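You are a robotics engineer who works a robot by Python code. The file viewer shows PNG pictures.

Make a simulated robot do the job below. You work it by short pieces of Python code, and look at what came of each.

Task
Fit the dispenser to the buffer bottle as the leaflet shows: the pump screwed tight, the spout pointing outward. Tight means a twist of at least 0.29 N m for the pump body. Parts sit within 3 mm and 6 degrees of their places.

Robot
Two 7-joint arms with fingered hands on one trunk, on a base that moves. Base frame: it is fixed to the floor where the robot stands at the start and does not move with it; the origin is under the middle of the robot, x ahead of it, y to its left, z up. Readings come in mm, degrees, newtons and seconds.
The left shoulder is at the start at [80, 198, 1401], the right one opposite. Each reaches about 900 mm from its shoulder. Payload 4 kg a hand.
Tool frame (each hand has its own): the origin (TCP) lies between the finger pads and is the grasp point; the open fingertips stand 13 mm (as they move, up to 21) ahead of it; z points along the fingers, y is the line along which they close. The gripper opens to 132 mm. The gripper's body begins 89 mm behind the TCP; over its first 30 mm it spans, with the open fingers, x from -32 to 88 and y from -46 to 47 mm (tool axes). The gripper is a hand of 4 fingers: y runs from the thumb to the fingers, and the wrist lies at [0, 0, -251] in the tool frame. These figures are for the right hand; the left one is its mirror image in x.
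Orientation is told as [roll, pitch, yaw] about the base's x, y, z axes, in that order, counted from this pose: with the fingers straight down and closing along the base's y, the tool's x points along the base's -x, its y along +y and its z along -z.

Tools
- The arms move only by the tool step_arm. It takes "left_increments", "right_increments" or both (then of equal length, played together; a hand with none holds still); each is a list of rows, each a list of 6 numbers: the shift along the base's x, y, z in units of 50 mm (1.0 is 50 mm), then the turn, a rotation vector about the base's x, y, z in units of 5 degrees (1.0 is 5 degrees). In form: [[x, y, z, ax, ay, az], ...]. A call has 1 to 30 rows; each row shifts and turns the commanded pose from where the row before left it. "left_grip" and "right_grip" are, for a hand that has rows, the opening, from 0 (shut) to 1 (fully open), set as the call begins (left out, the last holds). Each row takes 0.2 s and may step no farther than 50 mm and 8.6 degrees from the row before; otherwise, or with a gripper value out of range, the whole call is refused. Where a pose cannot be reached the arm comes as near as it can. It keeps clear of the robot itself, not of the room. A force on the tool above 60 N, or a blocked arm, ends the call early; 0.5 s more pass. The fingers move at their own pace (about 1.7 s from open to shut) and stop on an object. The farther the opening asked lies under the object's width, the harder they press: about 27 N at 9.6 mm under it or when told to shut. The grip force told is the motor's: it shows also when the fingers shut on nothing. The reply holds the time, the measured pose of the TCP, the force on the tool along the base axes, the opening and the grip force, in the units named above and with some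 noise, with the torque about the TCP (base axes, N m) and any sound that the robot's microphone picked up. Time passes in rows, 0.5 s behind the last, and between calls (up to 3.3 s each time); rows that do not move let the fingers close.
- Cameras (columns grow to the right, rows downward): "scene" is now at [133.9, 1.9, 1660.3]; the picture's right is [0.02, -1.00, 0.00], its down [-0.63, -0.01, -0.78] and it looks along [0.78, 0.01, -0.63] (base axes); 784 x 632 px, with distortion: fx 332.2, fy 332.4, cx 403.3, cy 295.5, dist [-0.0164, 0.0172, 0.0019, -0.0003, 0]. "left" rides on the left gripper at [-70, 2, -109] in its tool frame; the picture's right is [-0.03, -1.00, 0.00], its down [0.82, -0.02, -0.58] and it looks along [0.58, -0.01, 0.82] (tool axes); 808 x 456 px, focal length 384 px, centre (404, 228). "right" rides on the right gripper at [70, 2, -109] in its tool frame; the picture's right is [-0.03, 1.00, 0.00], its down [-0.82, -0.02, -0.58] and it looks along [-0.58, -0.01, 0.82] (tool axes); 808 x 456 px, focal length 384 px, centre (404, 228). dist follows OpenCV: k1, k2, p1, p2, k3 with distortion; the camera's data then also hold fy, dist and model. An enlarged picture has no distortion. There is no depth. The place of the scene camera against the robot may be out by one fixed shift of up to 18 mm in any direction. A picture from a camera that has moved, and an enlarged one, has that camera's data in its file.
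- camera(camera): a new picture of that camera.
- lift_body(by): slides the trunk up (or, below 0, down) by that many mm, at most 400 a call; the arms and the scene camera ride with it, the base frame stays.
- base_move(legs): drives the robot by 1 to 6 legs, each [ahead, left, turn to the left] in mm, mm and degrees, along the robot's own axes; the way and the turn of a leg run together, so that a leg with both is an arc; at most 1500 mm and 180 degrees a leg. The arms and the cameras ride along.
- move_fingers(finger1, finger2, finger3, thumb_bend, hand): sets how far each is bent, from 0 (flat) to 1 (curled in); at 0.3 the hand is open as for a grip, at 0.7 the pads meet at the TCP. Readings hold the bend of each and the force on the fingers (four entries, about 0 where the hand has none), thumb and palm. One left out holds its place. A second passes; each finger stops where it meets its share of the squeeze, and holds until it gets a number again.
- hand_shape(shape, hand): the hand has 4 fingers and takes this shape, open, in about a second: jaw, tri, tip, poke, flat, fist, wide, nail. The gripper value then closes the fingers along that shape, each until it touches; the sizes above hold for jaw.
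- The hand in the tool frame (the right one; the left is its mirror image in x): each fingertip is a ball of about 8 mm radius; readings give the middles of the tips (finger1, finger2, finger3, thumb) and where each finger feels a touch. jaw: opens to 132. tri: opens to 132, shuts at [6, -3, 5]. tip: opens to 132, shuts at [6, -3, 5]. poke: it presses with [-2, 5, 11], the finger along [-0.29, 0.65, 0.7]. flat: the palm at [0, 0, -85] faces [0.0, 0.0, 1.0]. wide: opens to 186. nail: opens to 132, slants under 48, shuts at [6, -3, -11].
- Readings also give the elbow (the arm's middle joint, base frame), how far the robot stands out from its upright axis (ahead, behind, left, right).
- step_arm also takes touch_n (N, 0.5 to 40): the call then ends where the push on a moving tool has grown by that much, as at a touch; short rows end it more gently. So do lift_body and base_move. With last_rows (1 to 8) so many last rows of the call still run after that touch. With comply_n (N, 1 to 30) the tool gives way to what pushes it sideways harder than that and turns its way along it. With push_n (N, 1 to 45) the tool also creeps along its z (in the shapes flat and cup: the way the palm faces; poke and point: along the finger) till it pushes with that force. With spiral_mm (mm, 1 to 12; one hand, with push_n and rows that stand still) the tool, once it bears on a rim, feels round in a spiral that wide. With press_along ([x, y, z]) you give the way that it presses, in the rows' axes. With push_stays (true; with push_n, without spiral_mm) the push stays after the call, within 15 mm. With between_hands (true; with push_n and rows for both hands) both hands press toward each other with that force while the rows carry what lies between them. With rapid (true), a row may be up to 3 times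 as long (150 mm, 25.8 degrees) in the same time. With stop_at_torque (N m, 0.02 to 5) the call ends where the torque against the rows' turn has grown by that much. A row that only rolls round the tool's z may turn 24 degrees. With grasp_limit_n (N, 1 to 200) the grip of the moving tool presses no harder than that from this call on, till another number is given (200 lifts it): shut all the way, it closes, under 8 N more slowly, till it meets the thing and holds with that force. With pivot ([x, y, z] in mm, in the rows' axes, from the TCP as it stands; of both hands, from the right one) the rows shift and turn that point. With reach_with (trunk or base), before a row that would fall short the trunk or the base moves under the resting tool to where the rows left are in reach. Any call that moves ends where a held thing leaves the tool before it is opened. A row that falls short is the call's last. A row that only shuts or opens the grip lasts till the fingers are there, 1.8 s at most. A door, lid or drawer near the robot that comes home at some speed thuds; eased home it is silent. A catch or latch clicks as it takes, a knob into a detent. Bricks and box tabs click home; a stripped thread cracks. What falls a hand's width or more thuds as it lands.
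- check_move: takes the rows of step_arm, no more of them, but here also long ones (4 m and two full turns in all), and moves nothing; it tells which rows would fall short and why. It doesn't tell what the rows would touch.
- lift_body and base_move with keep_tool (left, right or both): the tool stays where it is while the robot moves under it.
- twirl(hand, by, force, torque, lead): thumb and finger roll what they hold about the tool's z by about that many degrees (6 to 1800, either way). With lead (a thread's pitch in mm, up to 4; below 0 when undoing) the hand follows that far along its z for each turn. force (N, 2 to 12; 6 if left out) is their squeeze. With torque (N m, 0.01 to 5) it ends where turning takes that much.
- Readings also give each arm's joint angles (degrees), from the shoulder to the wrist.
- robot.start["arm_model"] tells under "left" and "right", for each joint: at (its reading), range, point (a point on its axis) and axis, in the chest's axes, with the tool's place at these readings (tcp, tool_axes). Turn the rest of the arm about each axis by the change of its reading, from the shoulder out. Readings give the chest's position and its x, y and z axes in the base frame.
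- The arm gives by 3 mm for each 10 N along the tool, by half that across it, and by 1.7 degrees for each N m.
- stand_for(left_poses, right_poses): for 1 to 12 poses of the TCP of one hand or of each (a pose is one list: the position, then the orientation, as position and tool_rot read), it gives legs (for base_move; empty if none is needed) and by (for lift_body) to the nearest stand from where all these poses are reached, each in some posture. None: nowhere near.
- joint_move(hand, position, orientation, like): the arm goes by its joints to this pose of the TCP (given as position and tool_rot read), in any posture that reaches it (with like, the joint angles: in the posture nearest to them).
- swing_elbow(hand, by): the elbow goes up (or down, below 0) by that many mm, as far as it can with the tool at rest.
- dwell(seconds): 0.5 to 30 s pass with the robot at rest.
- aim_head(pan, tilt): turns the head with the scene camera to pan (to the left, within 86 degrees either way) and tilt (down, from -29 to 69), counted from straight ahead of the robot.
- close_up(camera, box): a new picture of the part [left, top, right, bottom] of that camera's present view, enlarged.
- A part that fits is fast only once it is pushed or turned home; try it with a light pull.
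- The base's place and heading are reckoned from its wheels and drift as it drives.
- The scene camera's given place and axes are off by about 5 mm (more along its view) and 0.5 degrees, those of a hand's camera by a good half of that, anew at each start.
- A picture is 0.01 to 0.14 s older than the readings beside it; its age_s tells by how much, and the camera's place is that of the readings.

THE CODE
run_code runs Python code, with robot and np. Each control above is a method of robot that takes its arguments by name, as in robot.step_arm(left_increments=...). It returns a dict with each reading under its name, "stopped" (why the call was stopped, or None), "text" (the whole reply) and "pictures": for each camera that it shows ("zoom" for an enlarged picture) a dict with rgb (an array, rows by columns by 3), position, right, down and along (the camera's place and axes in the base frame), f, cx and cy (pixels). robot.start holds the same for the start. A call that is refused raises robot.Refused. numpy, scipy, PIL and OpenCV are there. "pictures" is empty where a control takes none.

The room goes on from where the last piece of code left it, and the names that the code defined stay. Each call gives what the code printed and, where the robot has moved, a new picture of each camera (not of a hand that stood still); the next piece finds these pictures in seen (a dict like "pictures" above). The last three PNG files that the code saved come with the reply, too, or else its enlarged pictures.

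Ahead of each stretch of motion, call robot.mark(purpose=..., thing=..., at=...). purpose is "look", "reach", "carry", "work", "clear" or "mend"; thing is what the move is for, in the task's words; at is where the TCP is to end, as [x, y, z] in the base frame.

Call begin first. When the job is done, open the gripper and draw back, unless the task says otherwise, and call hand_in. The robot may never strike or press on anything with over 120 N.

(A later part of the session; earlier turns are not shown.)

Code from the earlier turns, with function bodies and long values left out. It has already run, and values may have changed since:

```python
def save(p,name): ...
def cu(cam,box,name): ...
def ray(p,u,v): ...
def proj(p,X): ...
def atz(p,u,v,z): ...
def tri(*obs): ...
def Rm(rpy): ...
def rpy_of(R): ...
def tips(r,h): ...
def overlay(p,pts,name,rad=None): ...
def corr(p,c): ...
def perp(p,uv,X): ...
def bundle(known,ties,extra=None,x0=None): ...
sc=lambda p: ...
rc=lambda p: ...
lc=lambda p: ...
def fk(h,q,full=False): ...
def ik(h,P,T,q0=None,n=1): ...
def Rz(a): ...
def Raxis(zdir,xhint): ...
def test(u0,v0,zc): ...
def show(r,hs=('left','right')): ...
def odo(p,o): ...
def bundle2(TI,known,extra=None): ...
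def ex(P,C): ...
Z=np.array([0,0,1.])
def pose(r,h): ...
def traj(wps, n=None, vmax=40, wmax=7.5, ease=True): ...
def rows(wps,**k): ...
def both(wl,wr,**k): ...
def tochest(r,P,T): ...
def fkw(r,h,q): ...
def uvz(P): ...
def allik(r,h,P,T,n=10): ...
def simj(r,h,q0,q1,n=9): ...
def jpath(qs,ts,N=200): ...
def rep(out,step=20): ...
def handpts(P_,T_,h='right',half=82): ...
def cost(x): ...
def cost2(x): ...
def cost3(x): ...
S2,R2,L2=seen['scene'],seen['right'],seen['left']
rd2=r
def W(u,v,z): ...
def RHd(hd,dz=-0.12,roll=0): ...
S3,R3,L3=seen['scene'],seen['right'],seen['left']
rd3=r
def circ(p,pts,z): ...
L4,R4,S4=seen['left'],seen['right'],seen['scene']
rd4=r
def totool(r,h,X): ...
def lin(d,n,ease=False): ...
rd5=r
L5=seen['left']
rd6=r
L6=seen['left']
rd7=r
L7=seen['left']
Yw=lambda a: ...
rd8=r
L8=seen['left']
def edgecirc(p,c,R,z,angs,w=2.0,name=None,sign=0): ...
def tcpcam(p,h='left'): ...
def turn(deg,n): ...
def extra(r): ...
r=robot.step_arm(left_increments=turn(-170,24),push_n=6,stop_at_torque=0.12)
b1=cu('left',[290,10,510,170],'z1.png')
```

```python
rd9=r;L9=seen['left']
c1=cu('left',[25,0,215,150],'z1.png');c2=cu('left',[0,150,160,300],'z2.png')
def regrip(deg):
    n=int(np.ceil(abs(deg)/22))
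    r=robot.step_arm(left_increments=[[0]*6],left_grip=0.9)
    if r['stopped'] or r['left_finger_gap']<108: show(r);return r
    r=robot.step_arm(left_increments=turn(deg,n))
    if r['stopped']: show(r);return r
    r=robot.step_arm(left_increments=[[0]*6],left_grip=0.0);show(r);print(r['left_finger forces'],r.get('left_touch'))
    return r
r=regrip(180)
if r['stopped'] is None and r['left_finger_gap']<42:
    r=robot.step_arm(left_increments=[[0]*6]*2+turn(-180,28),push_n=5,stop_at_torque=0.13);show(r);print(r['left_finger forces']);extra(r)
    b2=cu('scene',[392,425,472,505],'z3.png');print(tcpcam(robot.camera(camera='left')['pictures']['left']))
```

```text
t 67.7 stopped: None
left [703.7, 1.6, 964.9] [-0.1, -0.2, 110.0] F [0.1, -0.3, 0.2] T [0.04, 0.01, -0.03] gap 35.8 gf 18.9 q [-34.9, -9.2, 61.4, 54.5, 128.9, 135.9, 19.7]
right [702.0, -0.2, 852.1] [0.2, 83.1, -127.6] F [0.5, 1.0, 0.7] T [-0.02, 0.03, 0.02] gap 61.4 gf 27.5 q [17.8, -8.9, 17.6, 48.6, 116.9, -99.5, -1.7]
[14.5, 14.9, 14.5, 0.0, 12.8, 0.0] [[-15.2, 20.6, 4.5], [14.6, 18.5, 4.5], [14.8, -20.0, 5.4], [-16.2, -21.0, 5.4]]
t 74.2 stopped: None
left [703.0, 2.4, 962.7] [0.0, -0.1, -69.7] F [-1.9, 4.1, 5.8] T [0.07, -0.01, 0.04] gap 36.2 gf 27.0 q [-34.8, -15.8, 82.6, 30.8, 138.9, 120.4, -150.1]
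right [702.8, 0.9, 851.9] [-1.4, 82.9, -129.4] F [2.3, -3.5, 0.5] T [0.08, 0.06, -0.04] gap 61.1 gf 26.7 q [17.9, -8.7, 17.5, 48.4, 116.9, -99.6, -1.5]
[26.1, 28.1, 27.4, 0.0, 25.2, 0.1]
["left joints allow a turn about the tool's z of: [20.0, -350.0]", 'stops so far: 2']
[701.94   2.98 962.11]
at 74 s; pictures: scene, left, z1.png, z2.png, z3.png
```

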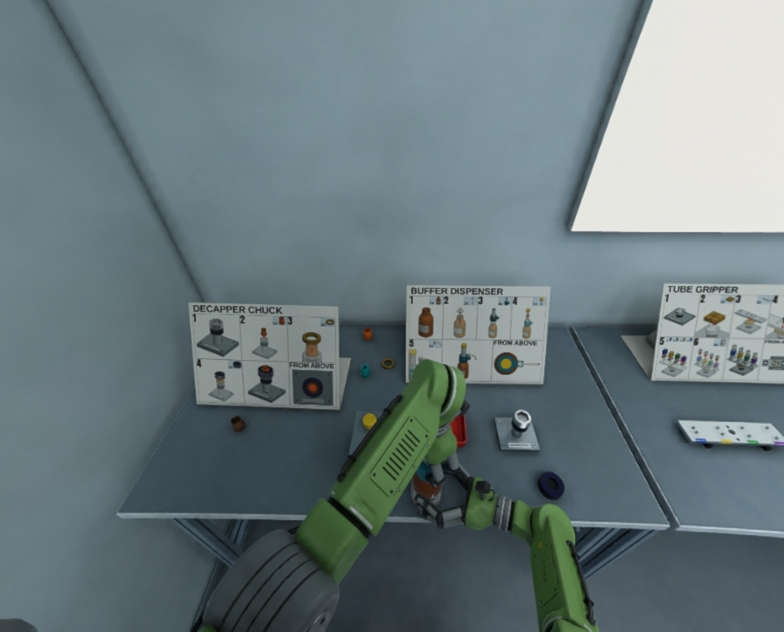

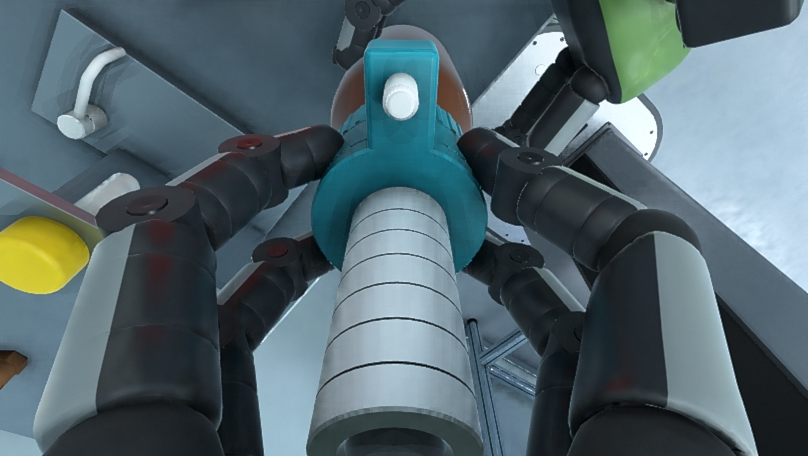

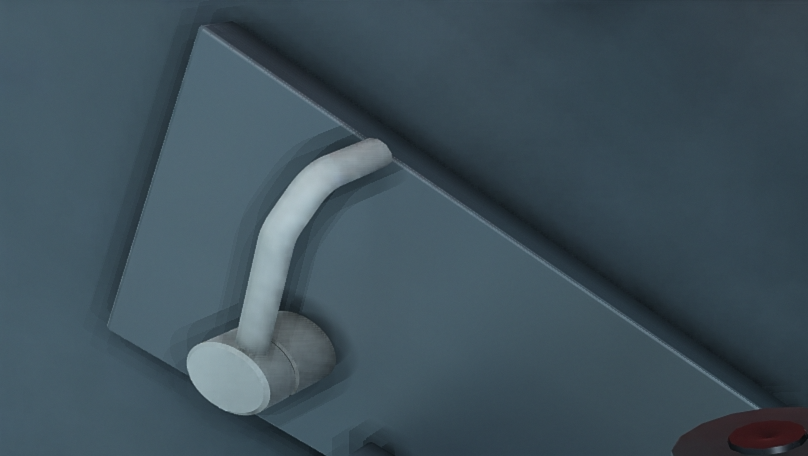

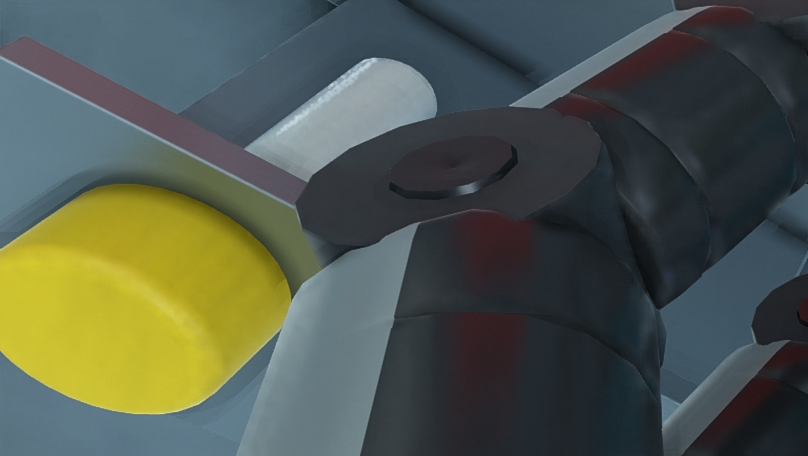

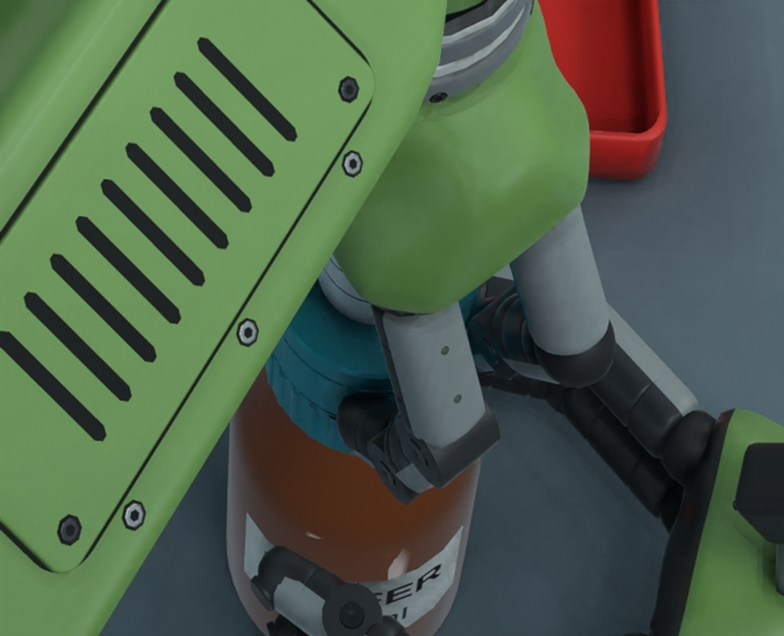

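```python
rd10=r;L10=seen['left'];d1=cu('left',[290,20,510,290],'z1.png');d2=cu('left',[350,30,450,160],'z2.png')
def regrip(deg,up=0):
    n=int(np.ceil(abs(deg)/22))
    r=robot.step_arm(left_increments=[[0,0,up/50,0,0,0],[0]*6],left_grip=0.9) if up else robot.step_arm(left_increments=[[0]*6],left_grip=0.9)
    if r['stopped'] is None and r['left_finger_gap']<108: r=robot.step_arm(left_increments=[[0]*6],left_grip=0.9)
    if r['stopped'] or r['left_finger_gap']<108: show(r);return r
    r=robot.step_arm(left_increments=turn(deg,n))
    if r['stopped']: show(r);return r
    r=robot.step_arm(left_increments=[[0]*6],left_grip=0.0);show(r);print(r['left_finger forces'],r.get('left_touch'))
    return r
r=regrip(180,up=3)
if r['stopped'] is None and r['left_finger_gap']<42:
    r=robot.step_arm(left_increments=[[0]*6]*2+turn(-180,28),push_n=4,stop_at_torque=0.13);show(r);print(r['left_finger forces']);extra(r)
    b2=cu('scene',[392,425,472,505],'z3.png');print(tcpcam(robot.camera(camera='left')['pictures']['left']))
```

```text
t 82.1 stopped: None
left [703.8, 2.0, 962.7] [0.0, -0.2, 110.1] F [-0.4, -0.9, 0.4] T [0.0, 0.05, -0.06] gap 33.9 gf 26.9 q [-34.9, -7.7, 57.6, 57.6, 127.8, 137.4, 18.7]
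right [703.3, 0.8, 852.4] [0.4, 83.0, -127.4] F [-1.2, 1.1, 0.2] T [0.01, -0.02, 0.04] gap 61.2 gf 27.3 q [17.8, -8.7, 17.5, 48.4, 116.9, -99.5, -1.9]
[22.7, 21.0, 21.7, 0.0, 19.3, 0.0] [[-16.1, 21.2, 4.5], [16.0, 18.1, 4.7], [16.2, -19.0, 5.6], [-15.2, -20.7, 5.0]]
t 88.6 stopped: None
left [703.7, 1.3, 961.8] [0.0, 0.3, -69.8] F [-1.8, 3.0, 5.1] T [-0.02, -0.03, 0.02] gap 34.7 gf 27.2 q [-34.9, -14.9, 79.9, 33.3, 137.8, 122.0, -151.1]
right [703.6, 0.2, 852.6] [-1.7, 83.0, -129.5] F [2.1, -1.4, -0.3] T [0.13, 0.11, -0.03] gap 61.0 gf 27.1 q [17.9, -8.5, 17.4, 48.2, 117.0, -99.6, -1.7]
[26.7, 27.8, 27.6, 0.0, 26.9, 0.0]
["left joints allow a turn about the tool's z of: [20.0, -350.0]", 'stops so far: 2']
[701.72   4.24 961.62]
at 89 s; pictures: scene, z1.png, z2.png, z3.png
```

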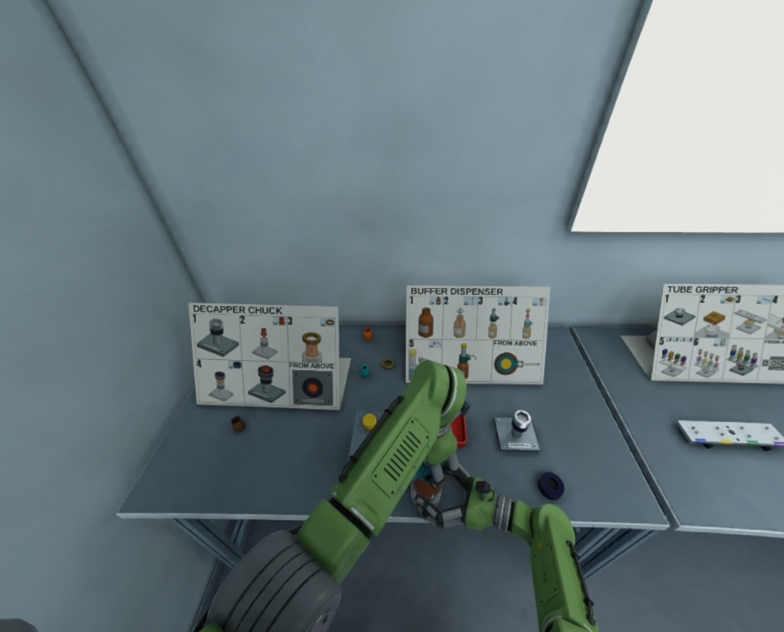

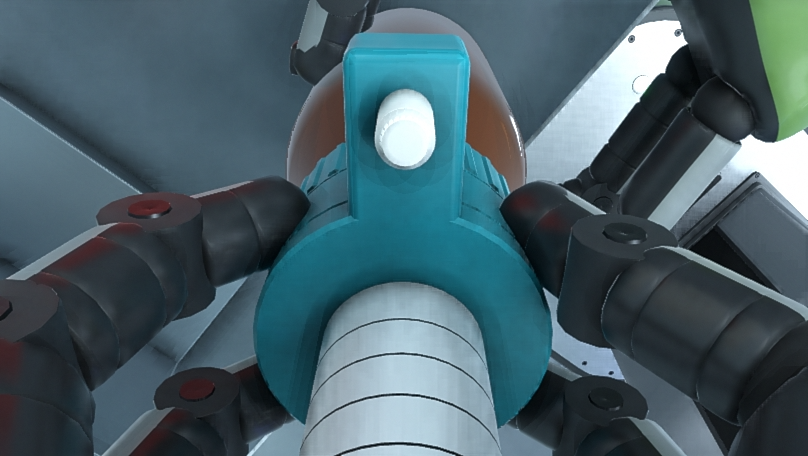

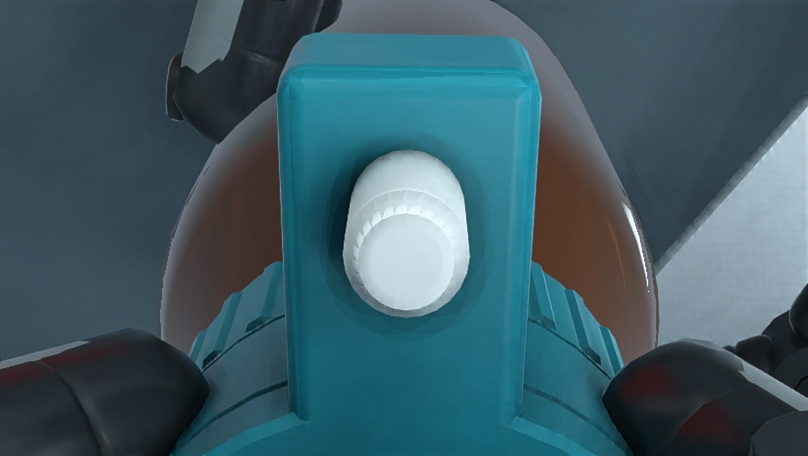

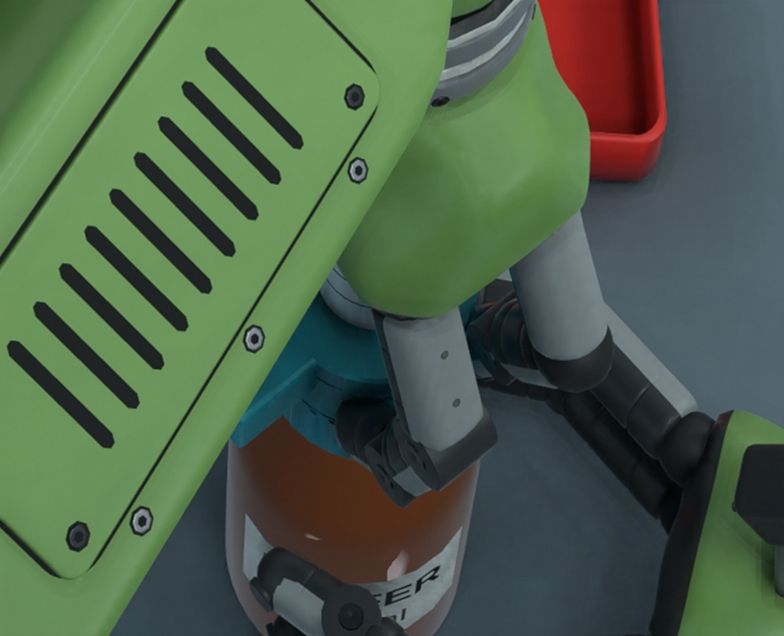

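```python
r=regrip(180,up=1.5)
if r['stopped'] is None and r['left_finger_gap']<42:
    r=robot.step_arm(left_increments=[[0]*6]*2+turn(-180,28),push_n=4,stop_at_torque=0.13);show(r);print(r['left_finger forces']);extra(r)
    b2=cu('scene',[392,425,472,505],'z3.png');print(tcpcam(robot.camera(camera='left')['pictures']['left']))
```

```text
t 96.5 stopped: None
left [703.0, 1.4, 959.3] [0.1, 0.2, 109.9] F [0.4, -0.4, 0.0] T [-0.01, -0.03, 0.0] gap 35.8 gf 18.8 q [-34.8, -5.9, 52.3, 62.3, 126.7, 139.3, 17.1]
right [703.3, 0.8, 852.3] [0.3, 82.9, -127.5] F [-1.7, 0.7, 0.6] T [0.01, -0.01, -0.01] gap 61.3 gf 27.0 q [17.8, -8.7, 17.5, 48.4, 116.9, -99.6, -1.9]
[17.4, 16.4, 16.7, 0.0, 15.1, 0.1] [[-16.0, 23.4, 5.0], [15.4, 19.9, 4.6], [15.7, -19.2, 4.3], [-16.3, -20.7, 4.3]]
t 103.0 stopped: None
left [704.2, 2.2, 957.9] [-0.3, 0.2, -69.9] F [-2.9, 3.3, 5.1] T [0.12, 0.09, 0.04] gap 35.8 gf 27.0 q [-34.6, -14.0, 75.8, 37.7, 137.0, 123.9, -152.7]
right [703.3, 0.3, 851.4] [-1.1, 83.0, -129.0] F [2.3, -3.0, 0.3] T [0.09, 0.1, -0.06] gap 60.9 gf 27.2 q [17.9, -8.5, 17.4, 48.2, 116.9, -99.5, -1.8]
[25.6, 26.7, 27.4, 0.0, 25.3, 0.1]
["left joints allow a turn about the tool's z of: [20.0, -350.0]", 'stops so far: 2']
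[702.6    3.67 958.28]
at 103 s; pictures: scene, left, z3.png
```

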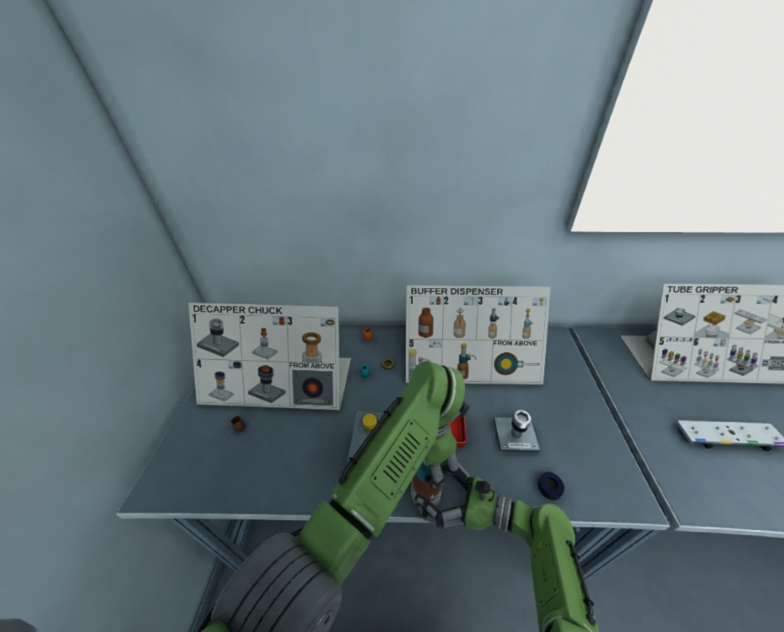

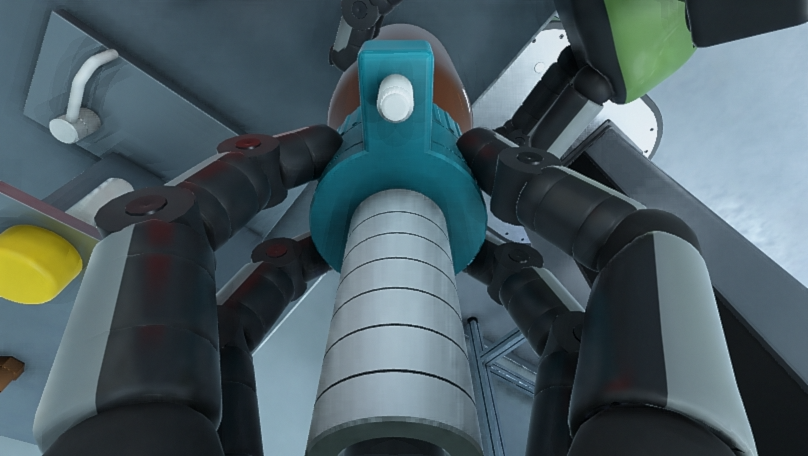

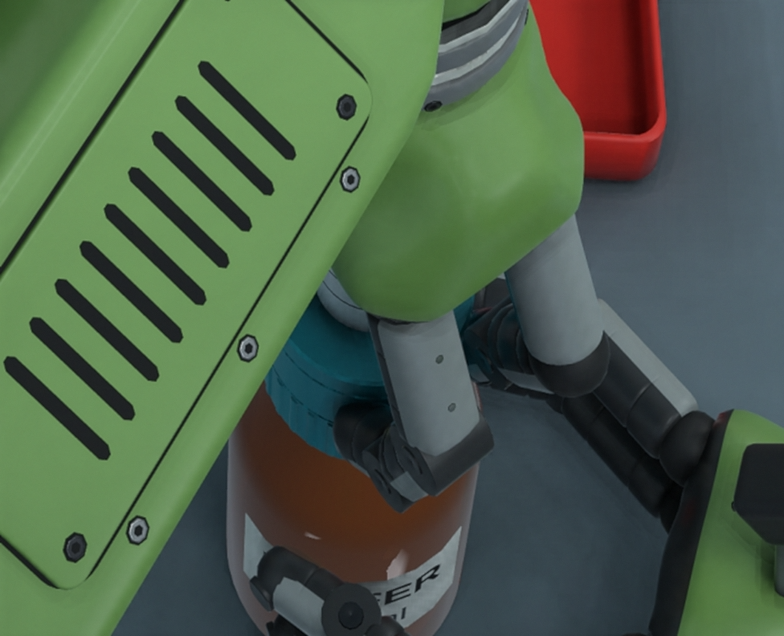

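```python
r=regrip(180,up=3)
if r['stopped'] is None and r['left_finger_gap']<42:
    r=robot.step_arm(left_increments=[[0]*6]*2+turn(-180,28),push_n=4,stop_at_torque=0.13);show(r);print(r['left_finger forces']);extra(r)
    b2=cu('scene',[392,425,472,505],'z3.png');print(tcpcam(robot.camera(camera='left')['pictures']['left']))
```

```text
t 111.5 stopped: None
left [703.1, 1.8, 958.7] [0.1, -0.1, 109.8] F [-0.5, -1.9, -0.4] T [-0.05, -0.05, -0.05] gap 35.2 gf 19.6 q [-34.9, -4.0, 48.0, 65.6, 125.1, 141.3, 15.7]
right [702.9, 1.2, 852.0] [0.6, 83.0, -127.0] F [-0.6, 0.7, 0.9] T [-0.05, -0.05, 0.03] gap 61.0 gf 26.7 q [17.8, -8.7, 17.5, 48.4, 116.9, -99.6, -1.9]
[17.2, 16.2, 16.9, 0.0, 14.9, 0.1] [[-16.1, 22.0, 4.9], [13.8, 19.3, 3.9], [16.4, -19.6, 5.3], [-15.8, -22.6, 5.5]]
t 118.0 stopped: None
left [703.3, 2.0, 956.0] [-0.1, 0.3, -69.9] F [-1.3, 1.8, 2.2] T [0.08, -0.06, 0.04] gap 35.4 gf 26.0 q [-34.8, -13.4, 72.6, 41.5, 135.8, 125.5, -153.4]
right [702.8, -0.8, 851.9] [-0.8, 83.0, -128.7] F [0.2, -3.1, -0.5] T [0.08, 0.03, -0.06] gap 60.8 gf 27.2 q [18.0, -8.6, 17.4, 48.3, 117.0, -99.6, -1.8]
[26.8, 27.8, 26.7, 0.0, 24.8, 0.0]
["left joints allow a turn about the tool's z of: [20.0, -350.0]", 'stops so far: 2']
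[701.17   3.23 956.77]
at 118 s; pictures: scene, z3.png
```

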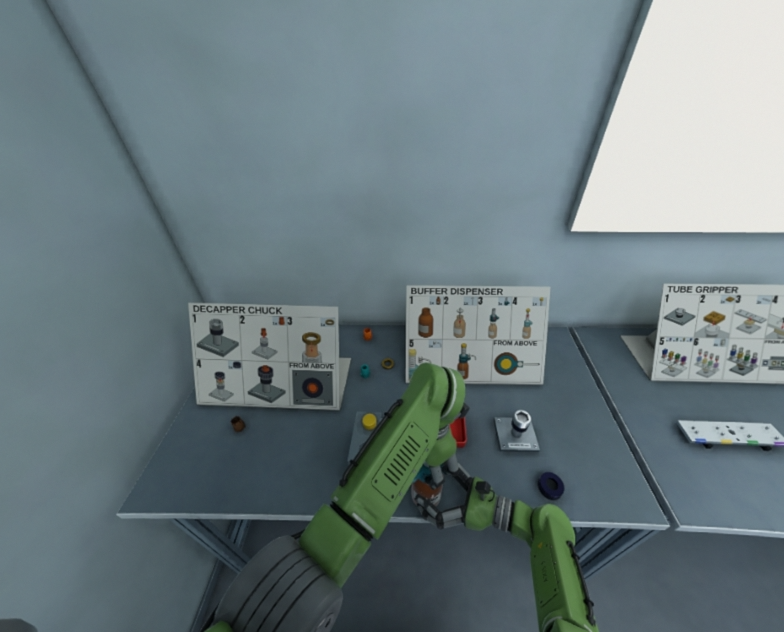

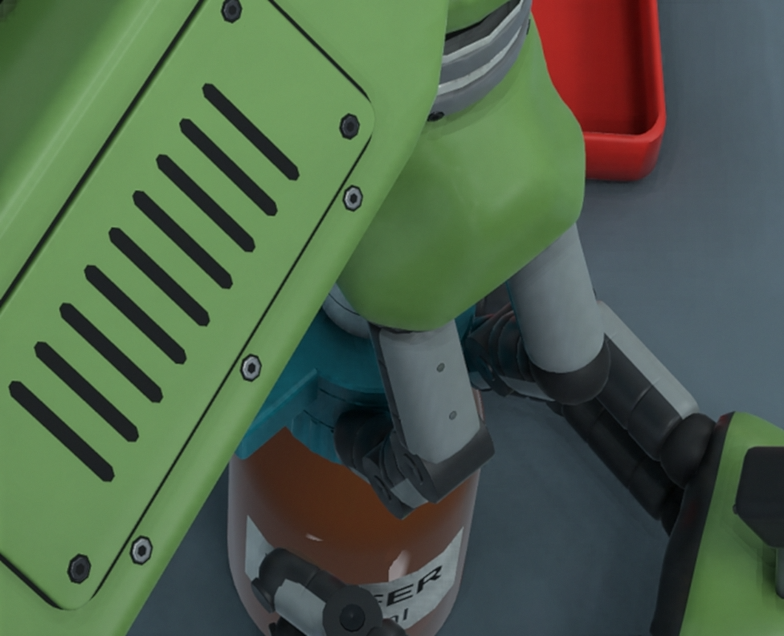

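```python
r=regrip(180,up=3)
if r['stopped'] is None and r['left_finger_gap']<42:
    r=robot.step_arm(left_increments=[[0]*6]*2+turn(-168,28),push_n=3,stop_at_torque=0.13);show(r);print(r['left_finger forces']);extra(r)
    b2=cu('scene',[392,425,472,505],'z3.png');print(tcpcam(robot.camera(camera='left')['pictures']['left']))
```

```text
t 126.6 stopped: None
left [702.7, 0.6, 955.7] [-0.1, 0.0, 109.8] F [0.4, 0.8, -3.3] T [-0.01, -0.06, -0.01] gap 35.4 gf 27.0 q [-35.0, -2.8, 44.6, 68.4, 124.1, 142.3, 14.9]
right [702.8, 1.0, 852.2] [0.2, 83.0, -127.6] F [0.1, -1.0, 2.4] T [0.05, 0.01, 0.03] gap 61.0 gf 26.7 q [17.9, -8.8, 17.5, 48.5, 116.9, -99.6, -1.8]
[22.8, 21.9, 22.6, 0.0, 21.8, 0.2] [[-15.8, 19.7, 4.6], [15.3, 20.4, 4.0], [15.4, -20.8, 4.6], [-16.1, -21.2, 2.9]]
t 130.1 stopped: stopped in row 15 (left hand): the torque grew by the amount asked; the commanded pose is now the measured one
left [702.3, 1.0, 955.0] [0.1, 0.2, 41.3] F [-0.5, 0.2, 0.1] T [0.0, 0.02, -0.07] gap 35.9 gf 26.1 q [-34.8, -7.1, 54.6, 59.5, 128.8, 136.4, -49.3]
right [702.4, 1.3, 851.9] [-1.1, 83.0, -128.8] F [-1.5, -1.3, -0.1] T [0.02, -0.03, 0.07] gap 60.7 gf 27.6 q [17.8, -8.7, 17.4, 48.4, 117.1, -99.6, -1.8]
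[27.2, 27.0, 26.5, 0.0, 27.3, 0.0]
["left joints allow a turn about the tool's z of: [130.0, -240.0]", 'stops so far: 2', 'stopped in row 15 (left hand): the torque grew by the amount asked; the commanded pose is now the measured one']
[702.31   1.52 955.1 ]
at 130 s; pictures: scene, left, z3.png
```

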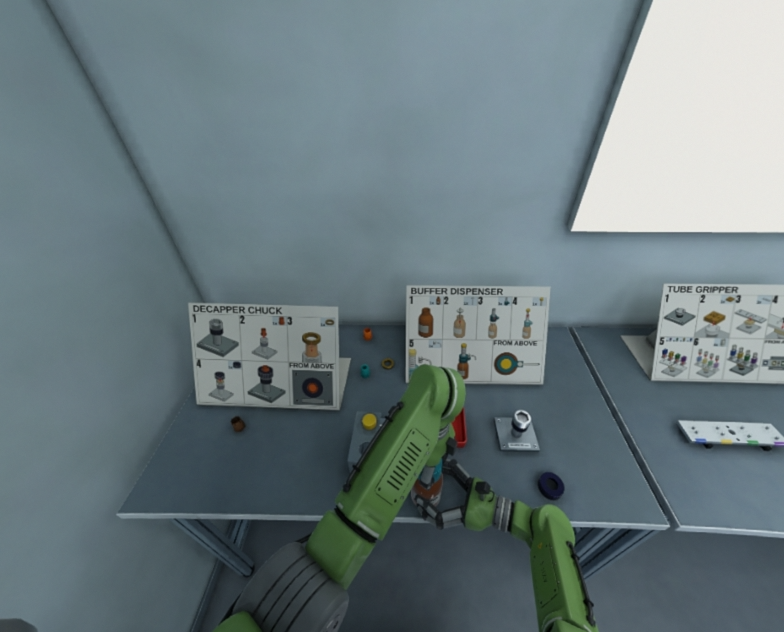

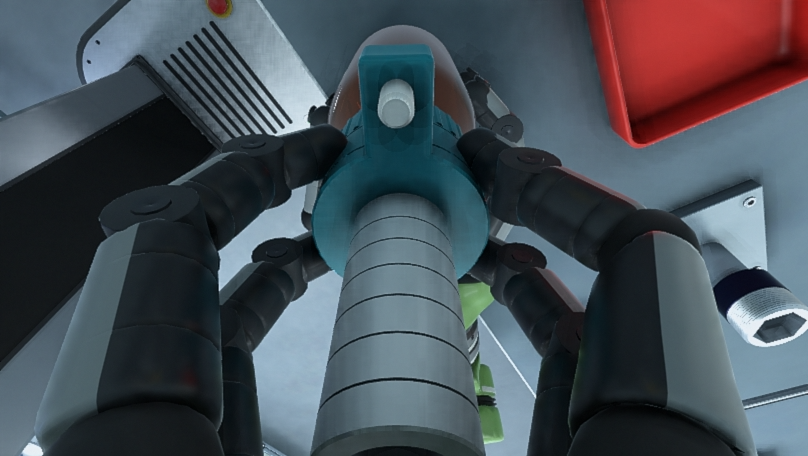

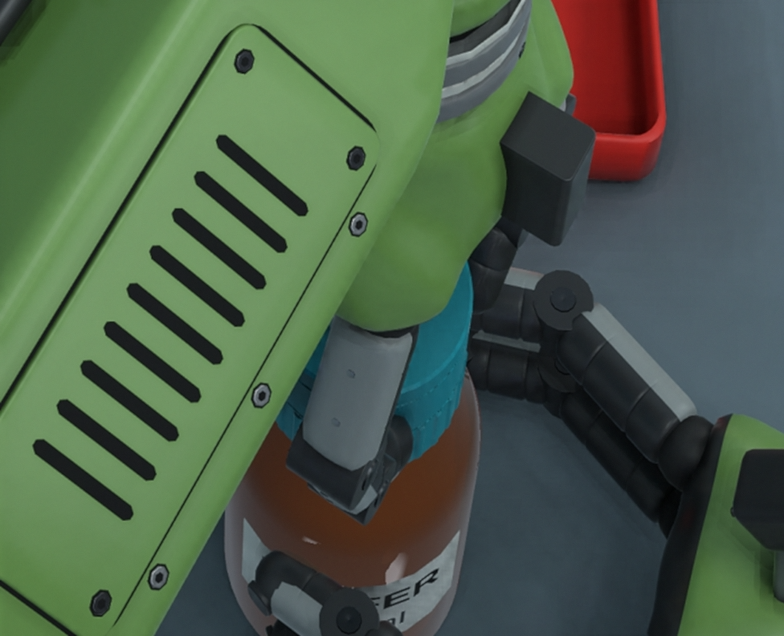

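```python
def tq(r): return r['left_ft_torque'][2],-r['right_ft_torque'][2]
step=4;tot=0;hist=[(0,np.mean(tq(r)))]
for i in range(8):
    r=robot.step_arm(left_increments=turn(-step,2));tot+=step;m=np.mean(tq(r));hist.append((tot,m))
    print(tot,r['left_tool_rot'],tq(r),r['left_contact_force'],r['stopped']);extra(r)
    if r['stopped'] or m>0.36: break
    sl=max((hist[-1][1]-hist[-2][1])/step,0.012);step=float(np.clip((0.40-m)/sl,1,6))
b2=cu('scene',[392,425,472,505],'z3.png');e1=cu('left',[290,20,510,290],'z1.png')
```

```text
4 [0.0, -0.2, 37.8] (0.26, 0.29) [-0.2, 1.3, 2.1] None
["left joints allow a turn about the tool's z of: [130.0, -240.0]", 'stops so far: 2']
5.44927536231884 [0.2, 0.1, 36.4] (0.34, 0.35) [-1.0, -0.8, -0.1] None
["left joints allow a turn about the tool's z of: [130.0, -240.0]", 'stops so far: 2']
6.587991718426502 [0.3, 0.2, 35.2] (0.37, 0.36) [-0.7, 0.7, 0.4] None
["left joints allow a turn about the tool's z of: [130.0, -250.0]", 'stops so far: 2']
at 133 s; pictures: scene, left, z3.png, z1.png
```

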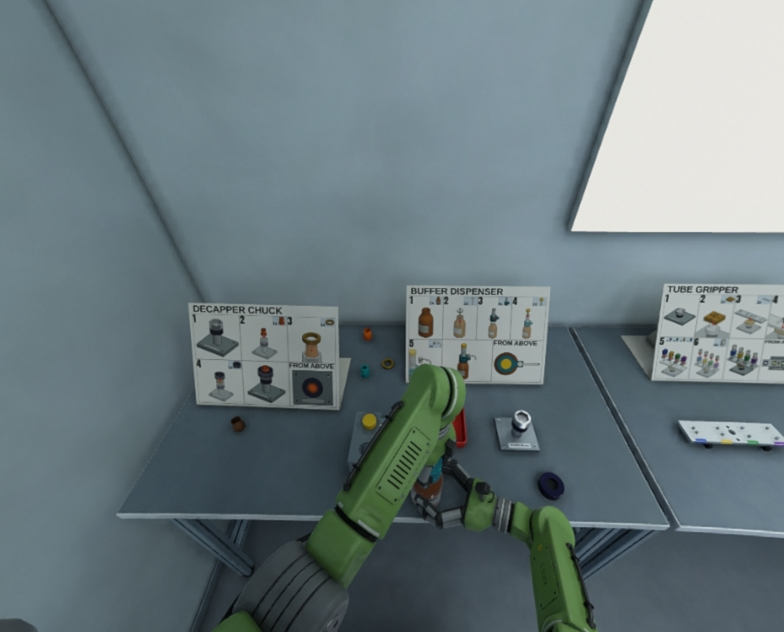

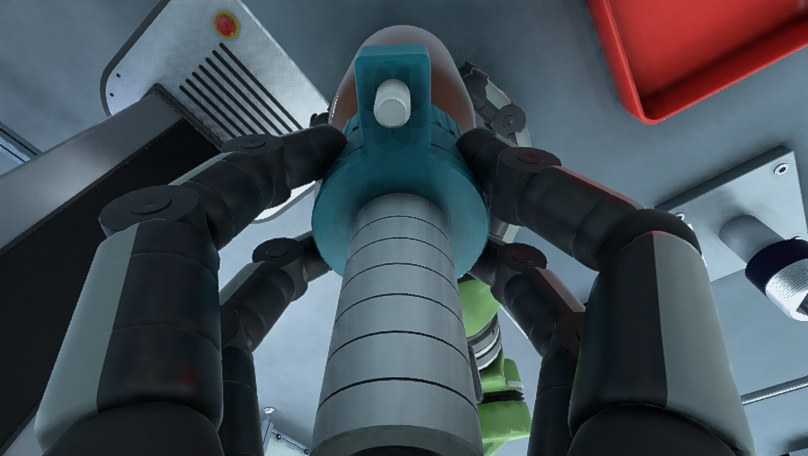

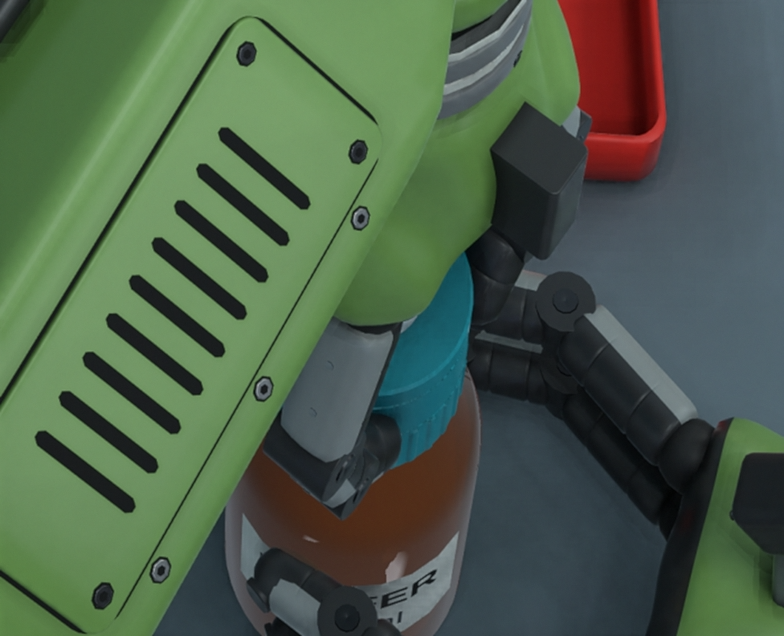

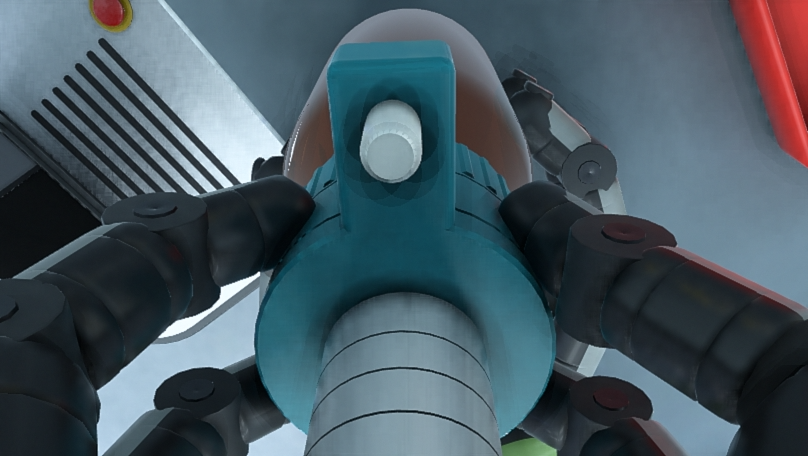

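```python
for i in range(2):
    r=robot.step_arm(left_increments=turn(-2.2,2));m=np.mean(tq(r));print(r['left_tool_rot'],tq(r),r['stopped']);extra(r)
    if r['stopped'] or m>0.41: break
rd11=r
b2=cu('scene',[392,425,472,505],'z3.png');e1=cu('left',[290,20,510,290],'z1.png')
```

```text
[0.2, -0.1, 33.0] (0.42, 0.39) None
["left joints allow a turn about the tool's z of: [120.0, -250.0]", 'stops so far: 2']
[0.2, 0.2, 31.0] (0.48, 0.45) None
["left joints allow a turn about the tool's z of: [120.0, -250.0]", 'stops so far: 2']
at 135 s; pictures: scene, left, z3.png, z1.png
```

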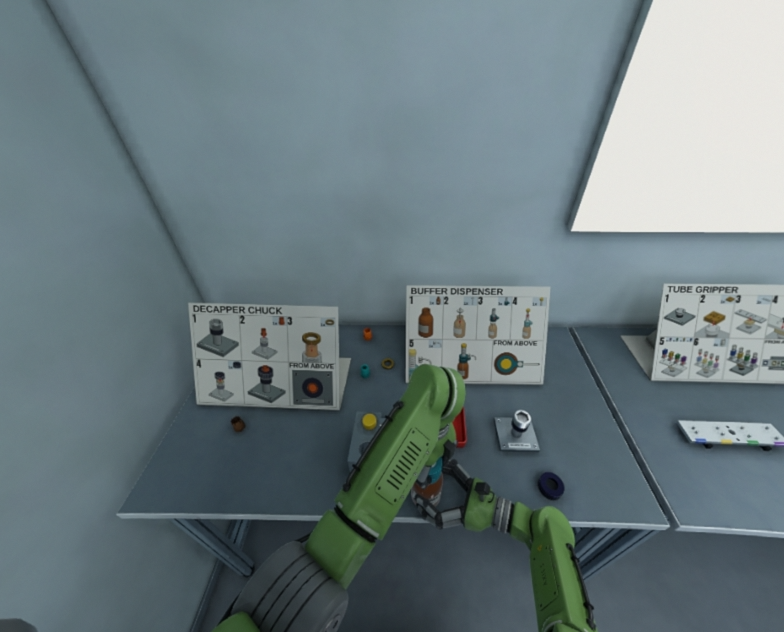

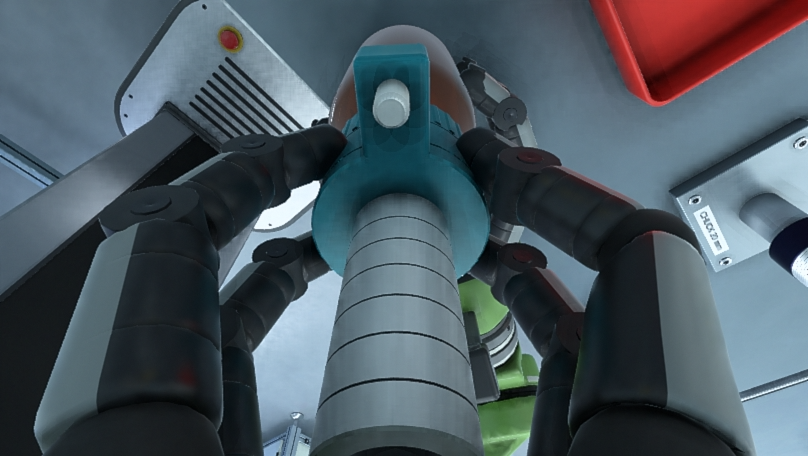

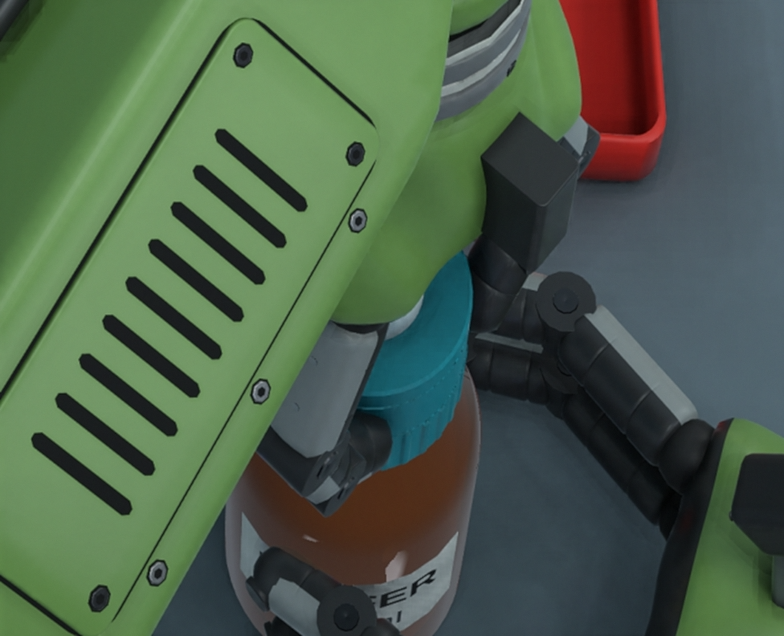

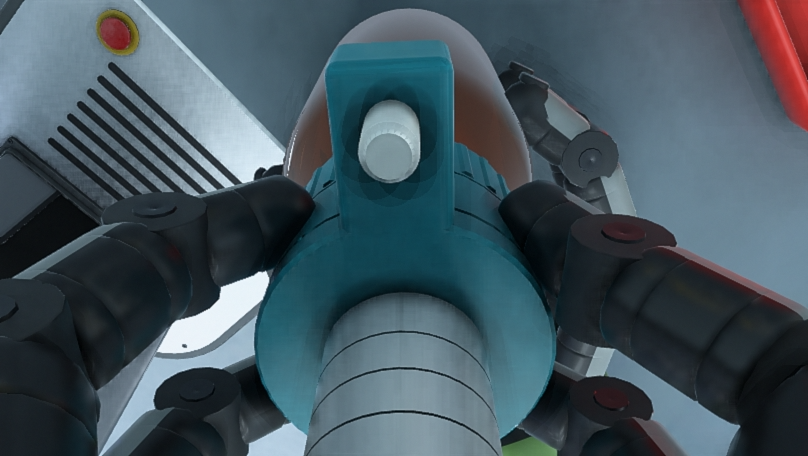

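```python
robot.mark(purpose='clear',thing='pump body',at=[705,5,1000])
r=robot.step_arm(left_increments=[[0]*6],left_grip=0.55);show(r)
P0=tcpcam(robot.camera(camera='left')['pictures']['left']);T0=pose(r,'left')[1];print(P0)
KN=np.array([840.4,102.3,943.0]);RK=Yw(34)
rl=rows([(P0,T0),(P0+[1,1,45],Yw(32)),(P0+[45,32,72],Yw(34)),(KN+[-22,-16,62],RK),(KN+Z*40,RK)],vmax=32)
t=robot.check_move(left_increments=rl)['text'];print(len(rl),t)
if 'every row' in t and r['left_finger_gap']>65:
    robot.mark(purpose='reach',thing='plunger',at=[840.4,102.3,944.5])
    r=robot.step_arm(left_increments=rl);show(r)
    f1=cu('left',[290,40,520,190],'z1.png');f2=cu('scene',[385,410,475,510],'z2.png');print(tcpcam(f1))
```

```text
t 136.4 stopped: None
left [703.0, 1.1, 953.9] [0.3, 0.0, 30.3] F [-0.4, -0.5, 0.0] T [-0.02, -0.01, 0.02] gap 71.7 gf 0.1 q [-34.9, -7.5, 56.0, 57.8, 129.5, 135.3, -59.5]
right [702.6, 1.5, 851.8] [-0.5, 83.1, -128.3] F [0.6, -0.3, 0.0] T [0.03, -0.04, 0.01] gap 61.0 gf 27.2 q [17.8, -8.8, 17.4, 48.4, 117.1, -99.4, -2.0]
[702.56   1.32 953.7 ]
9 every row is in reach
left fingertips at the last pose, as now bent (base frame): [[831.0, 149.0, 978.0], [801.0, 129.0, 978.0], [850.0, 56.0, 978.0], [881.0, 77.0, 978.0]]
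t 139.5 stopped: None
left [842.7, 102.0, 981.3] [-0.3, 0.1, 33.8] F [-0.3, 0.4, 0.4] T [0.03, 0.02, 0.02] gap 71.7 gf 0.0 q [-13.5, 1.8, 57.3, 47.7, 129.8, 135.1, -77.2]
right [702.8, 1.7, 851.8] [-0.4, 83.1, -128.3] F [-0.5, 0.0, -0.4] T [-0.01, -0.04, 0.02] gap 61.0 gf 27.1 q [17.8, -8.9, 17.5, 48.5, 117.1, -99.4, -1.9]
[841.18 103.68 984.13]
at 139 s; pictures: scene, left, z1.png, z2.png
```

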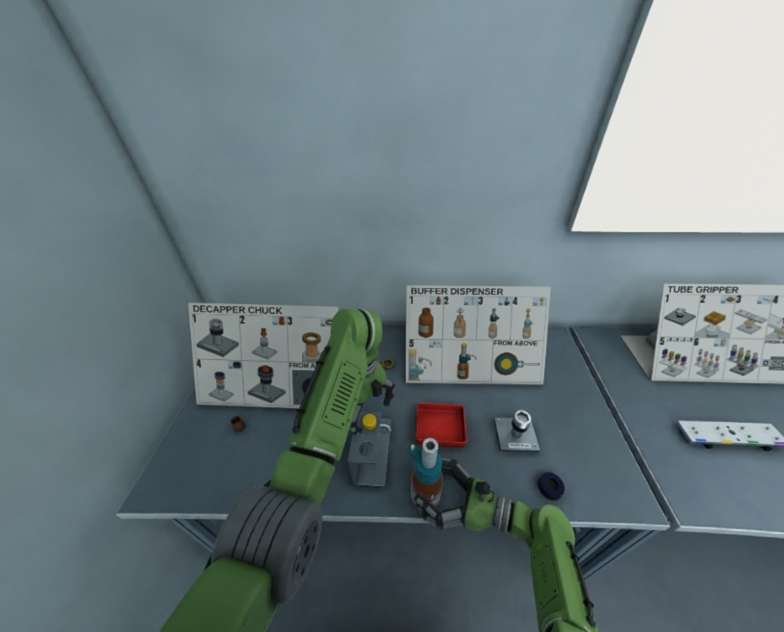

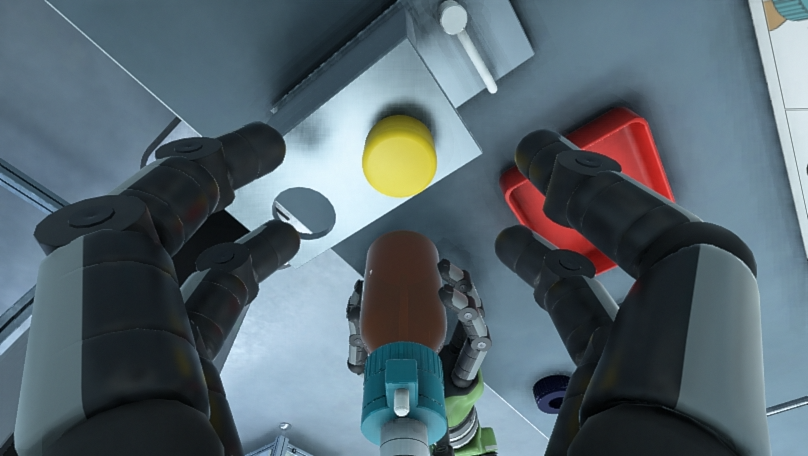

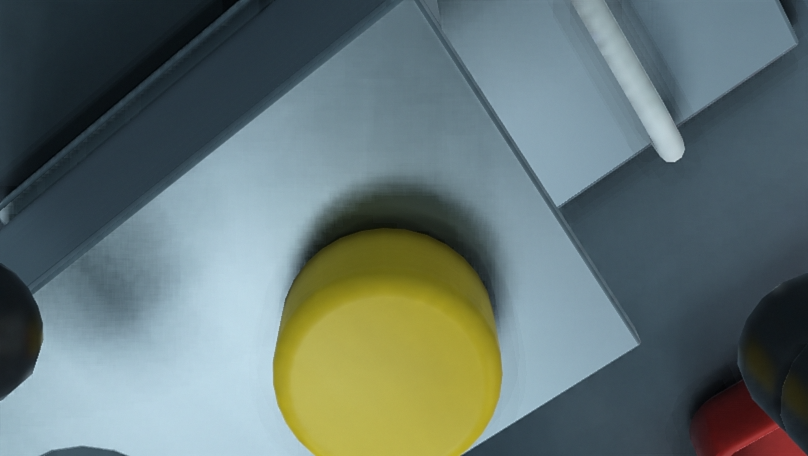

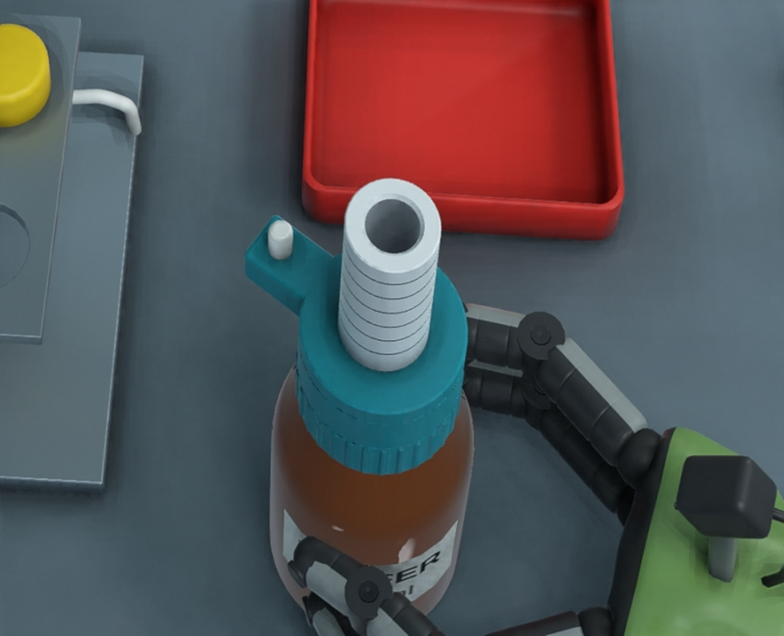

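```python
rd12=r;L12=seen['left'];S12=seen['scene']
g1=cu('left',[340,100,460,210],'z1.png');g2=cu('left',[395,0,555,110],'z2.png');g3=cu('left',[335,330,475,456],'z3.png')
g4=cu('scene',[404,432,450,484],'g4.png')
def reltool(p,X,h='left'):
    M=np.array([p['right'],p['down'],p['along']]).T
    Mt=np.array([[-0.025,-1.0,0.0],[0.815,-0.02,-0.578],[0.577,-0.014,0.817]]).T
    T_=M@np.linalg.inv(Mt);return T_.T@(np.array(X)-tcpcam(p))
for z in (939,941,943):
    c=edgecirc(lc(g1),KN,16,z,np.arange(110,320,8),w=2.5);print(z,c,reltool(g1,[*c[0],z]))
print(np.mean([np.array([L['right'],L['down'],L['along']])@Rm(rd['left_tool_rot']) for rd,L in ((rd2,L2),(rd3,L3),(rd4,L4),(rd5,L5),(rd6,L6),(rd7,L7),(rd8,L8),(rd9,L9),(rd12,L12))],axis=0).round(4).tolist())
```

```text
939 (array([837.19, 100.86]), 16.41, 0.05) [ 4.81  0.24 45.1 ]
941 (array([837.98, 101.4 ]), 16.19, 0.06) [ 3.85  0.23 43.1 ]
943 (array([838.77, 101.95]), 15.97, 0.06) [ 2.89  0.23 41.1 ]
[[-0.0258, -0.9996, -0.0003], [0.8163, -0.0209, -0.5773], [0.5771, -0.0151, 0.8166]]
at 139 s; pictures: z2.png, z3.png, g4.png
```

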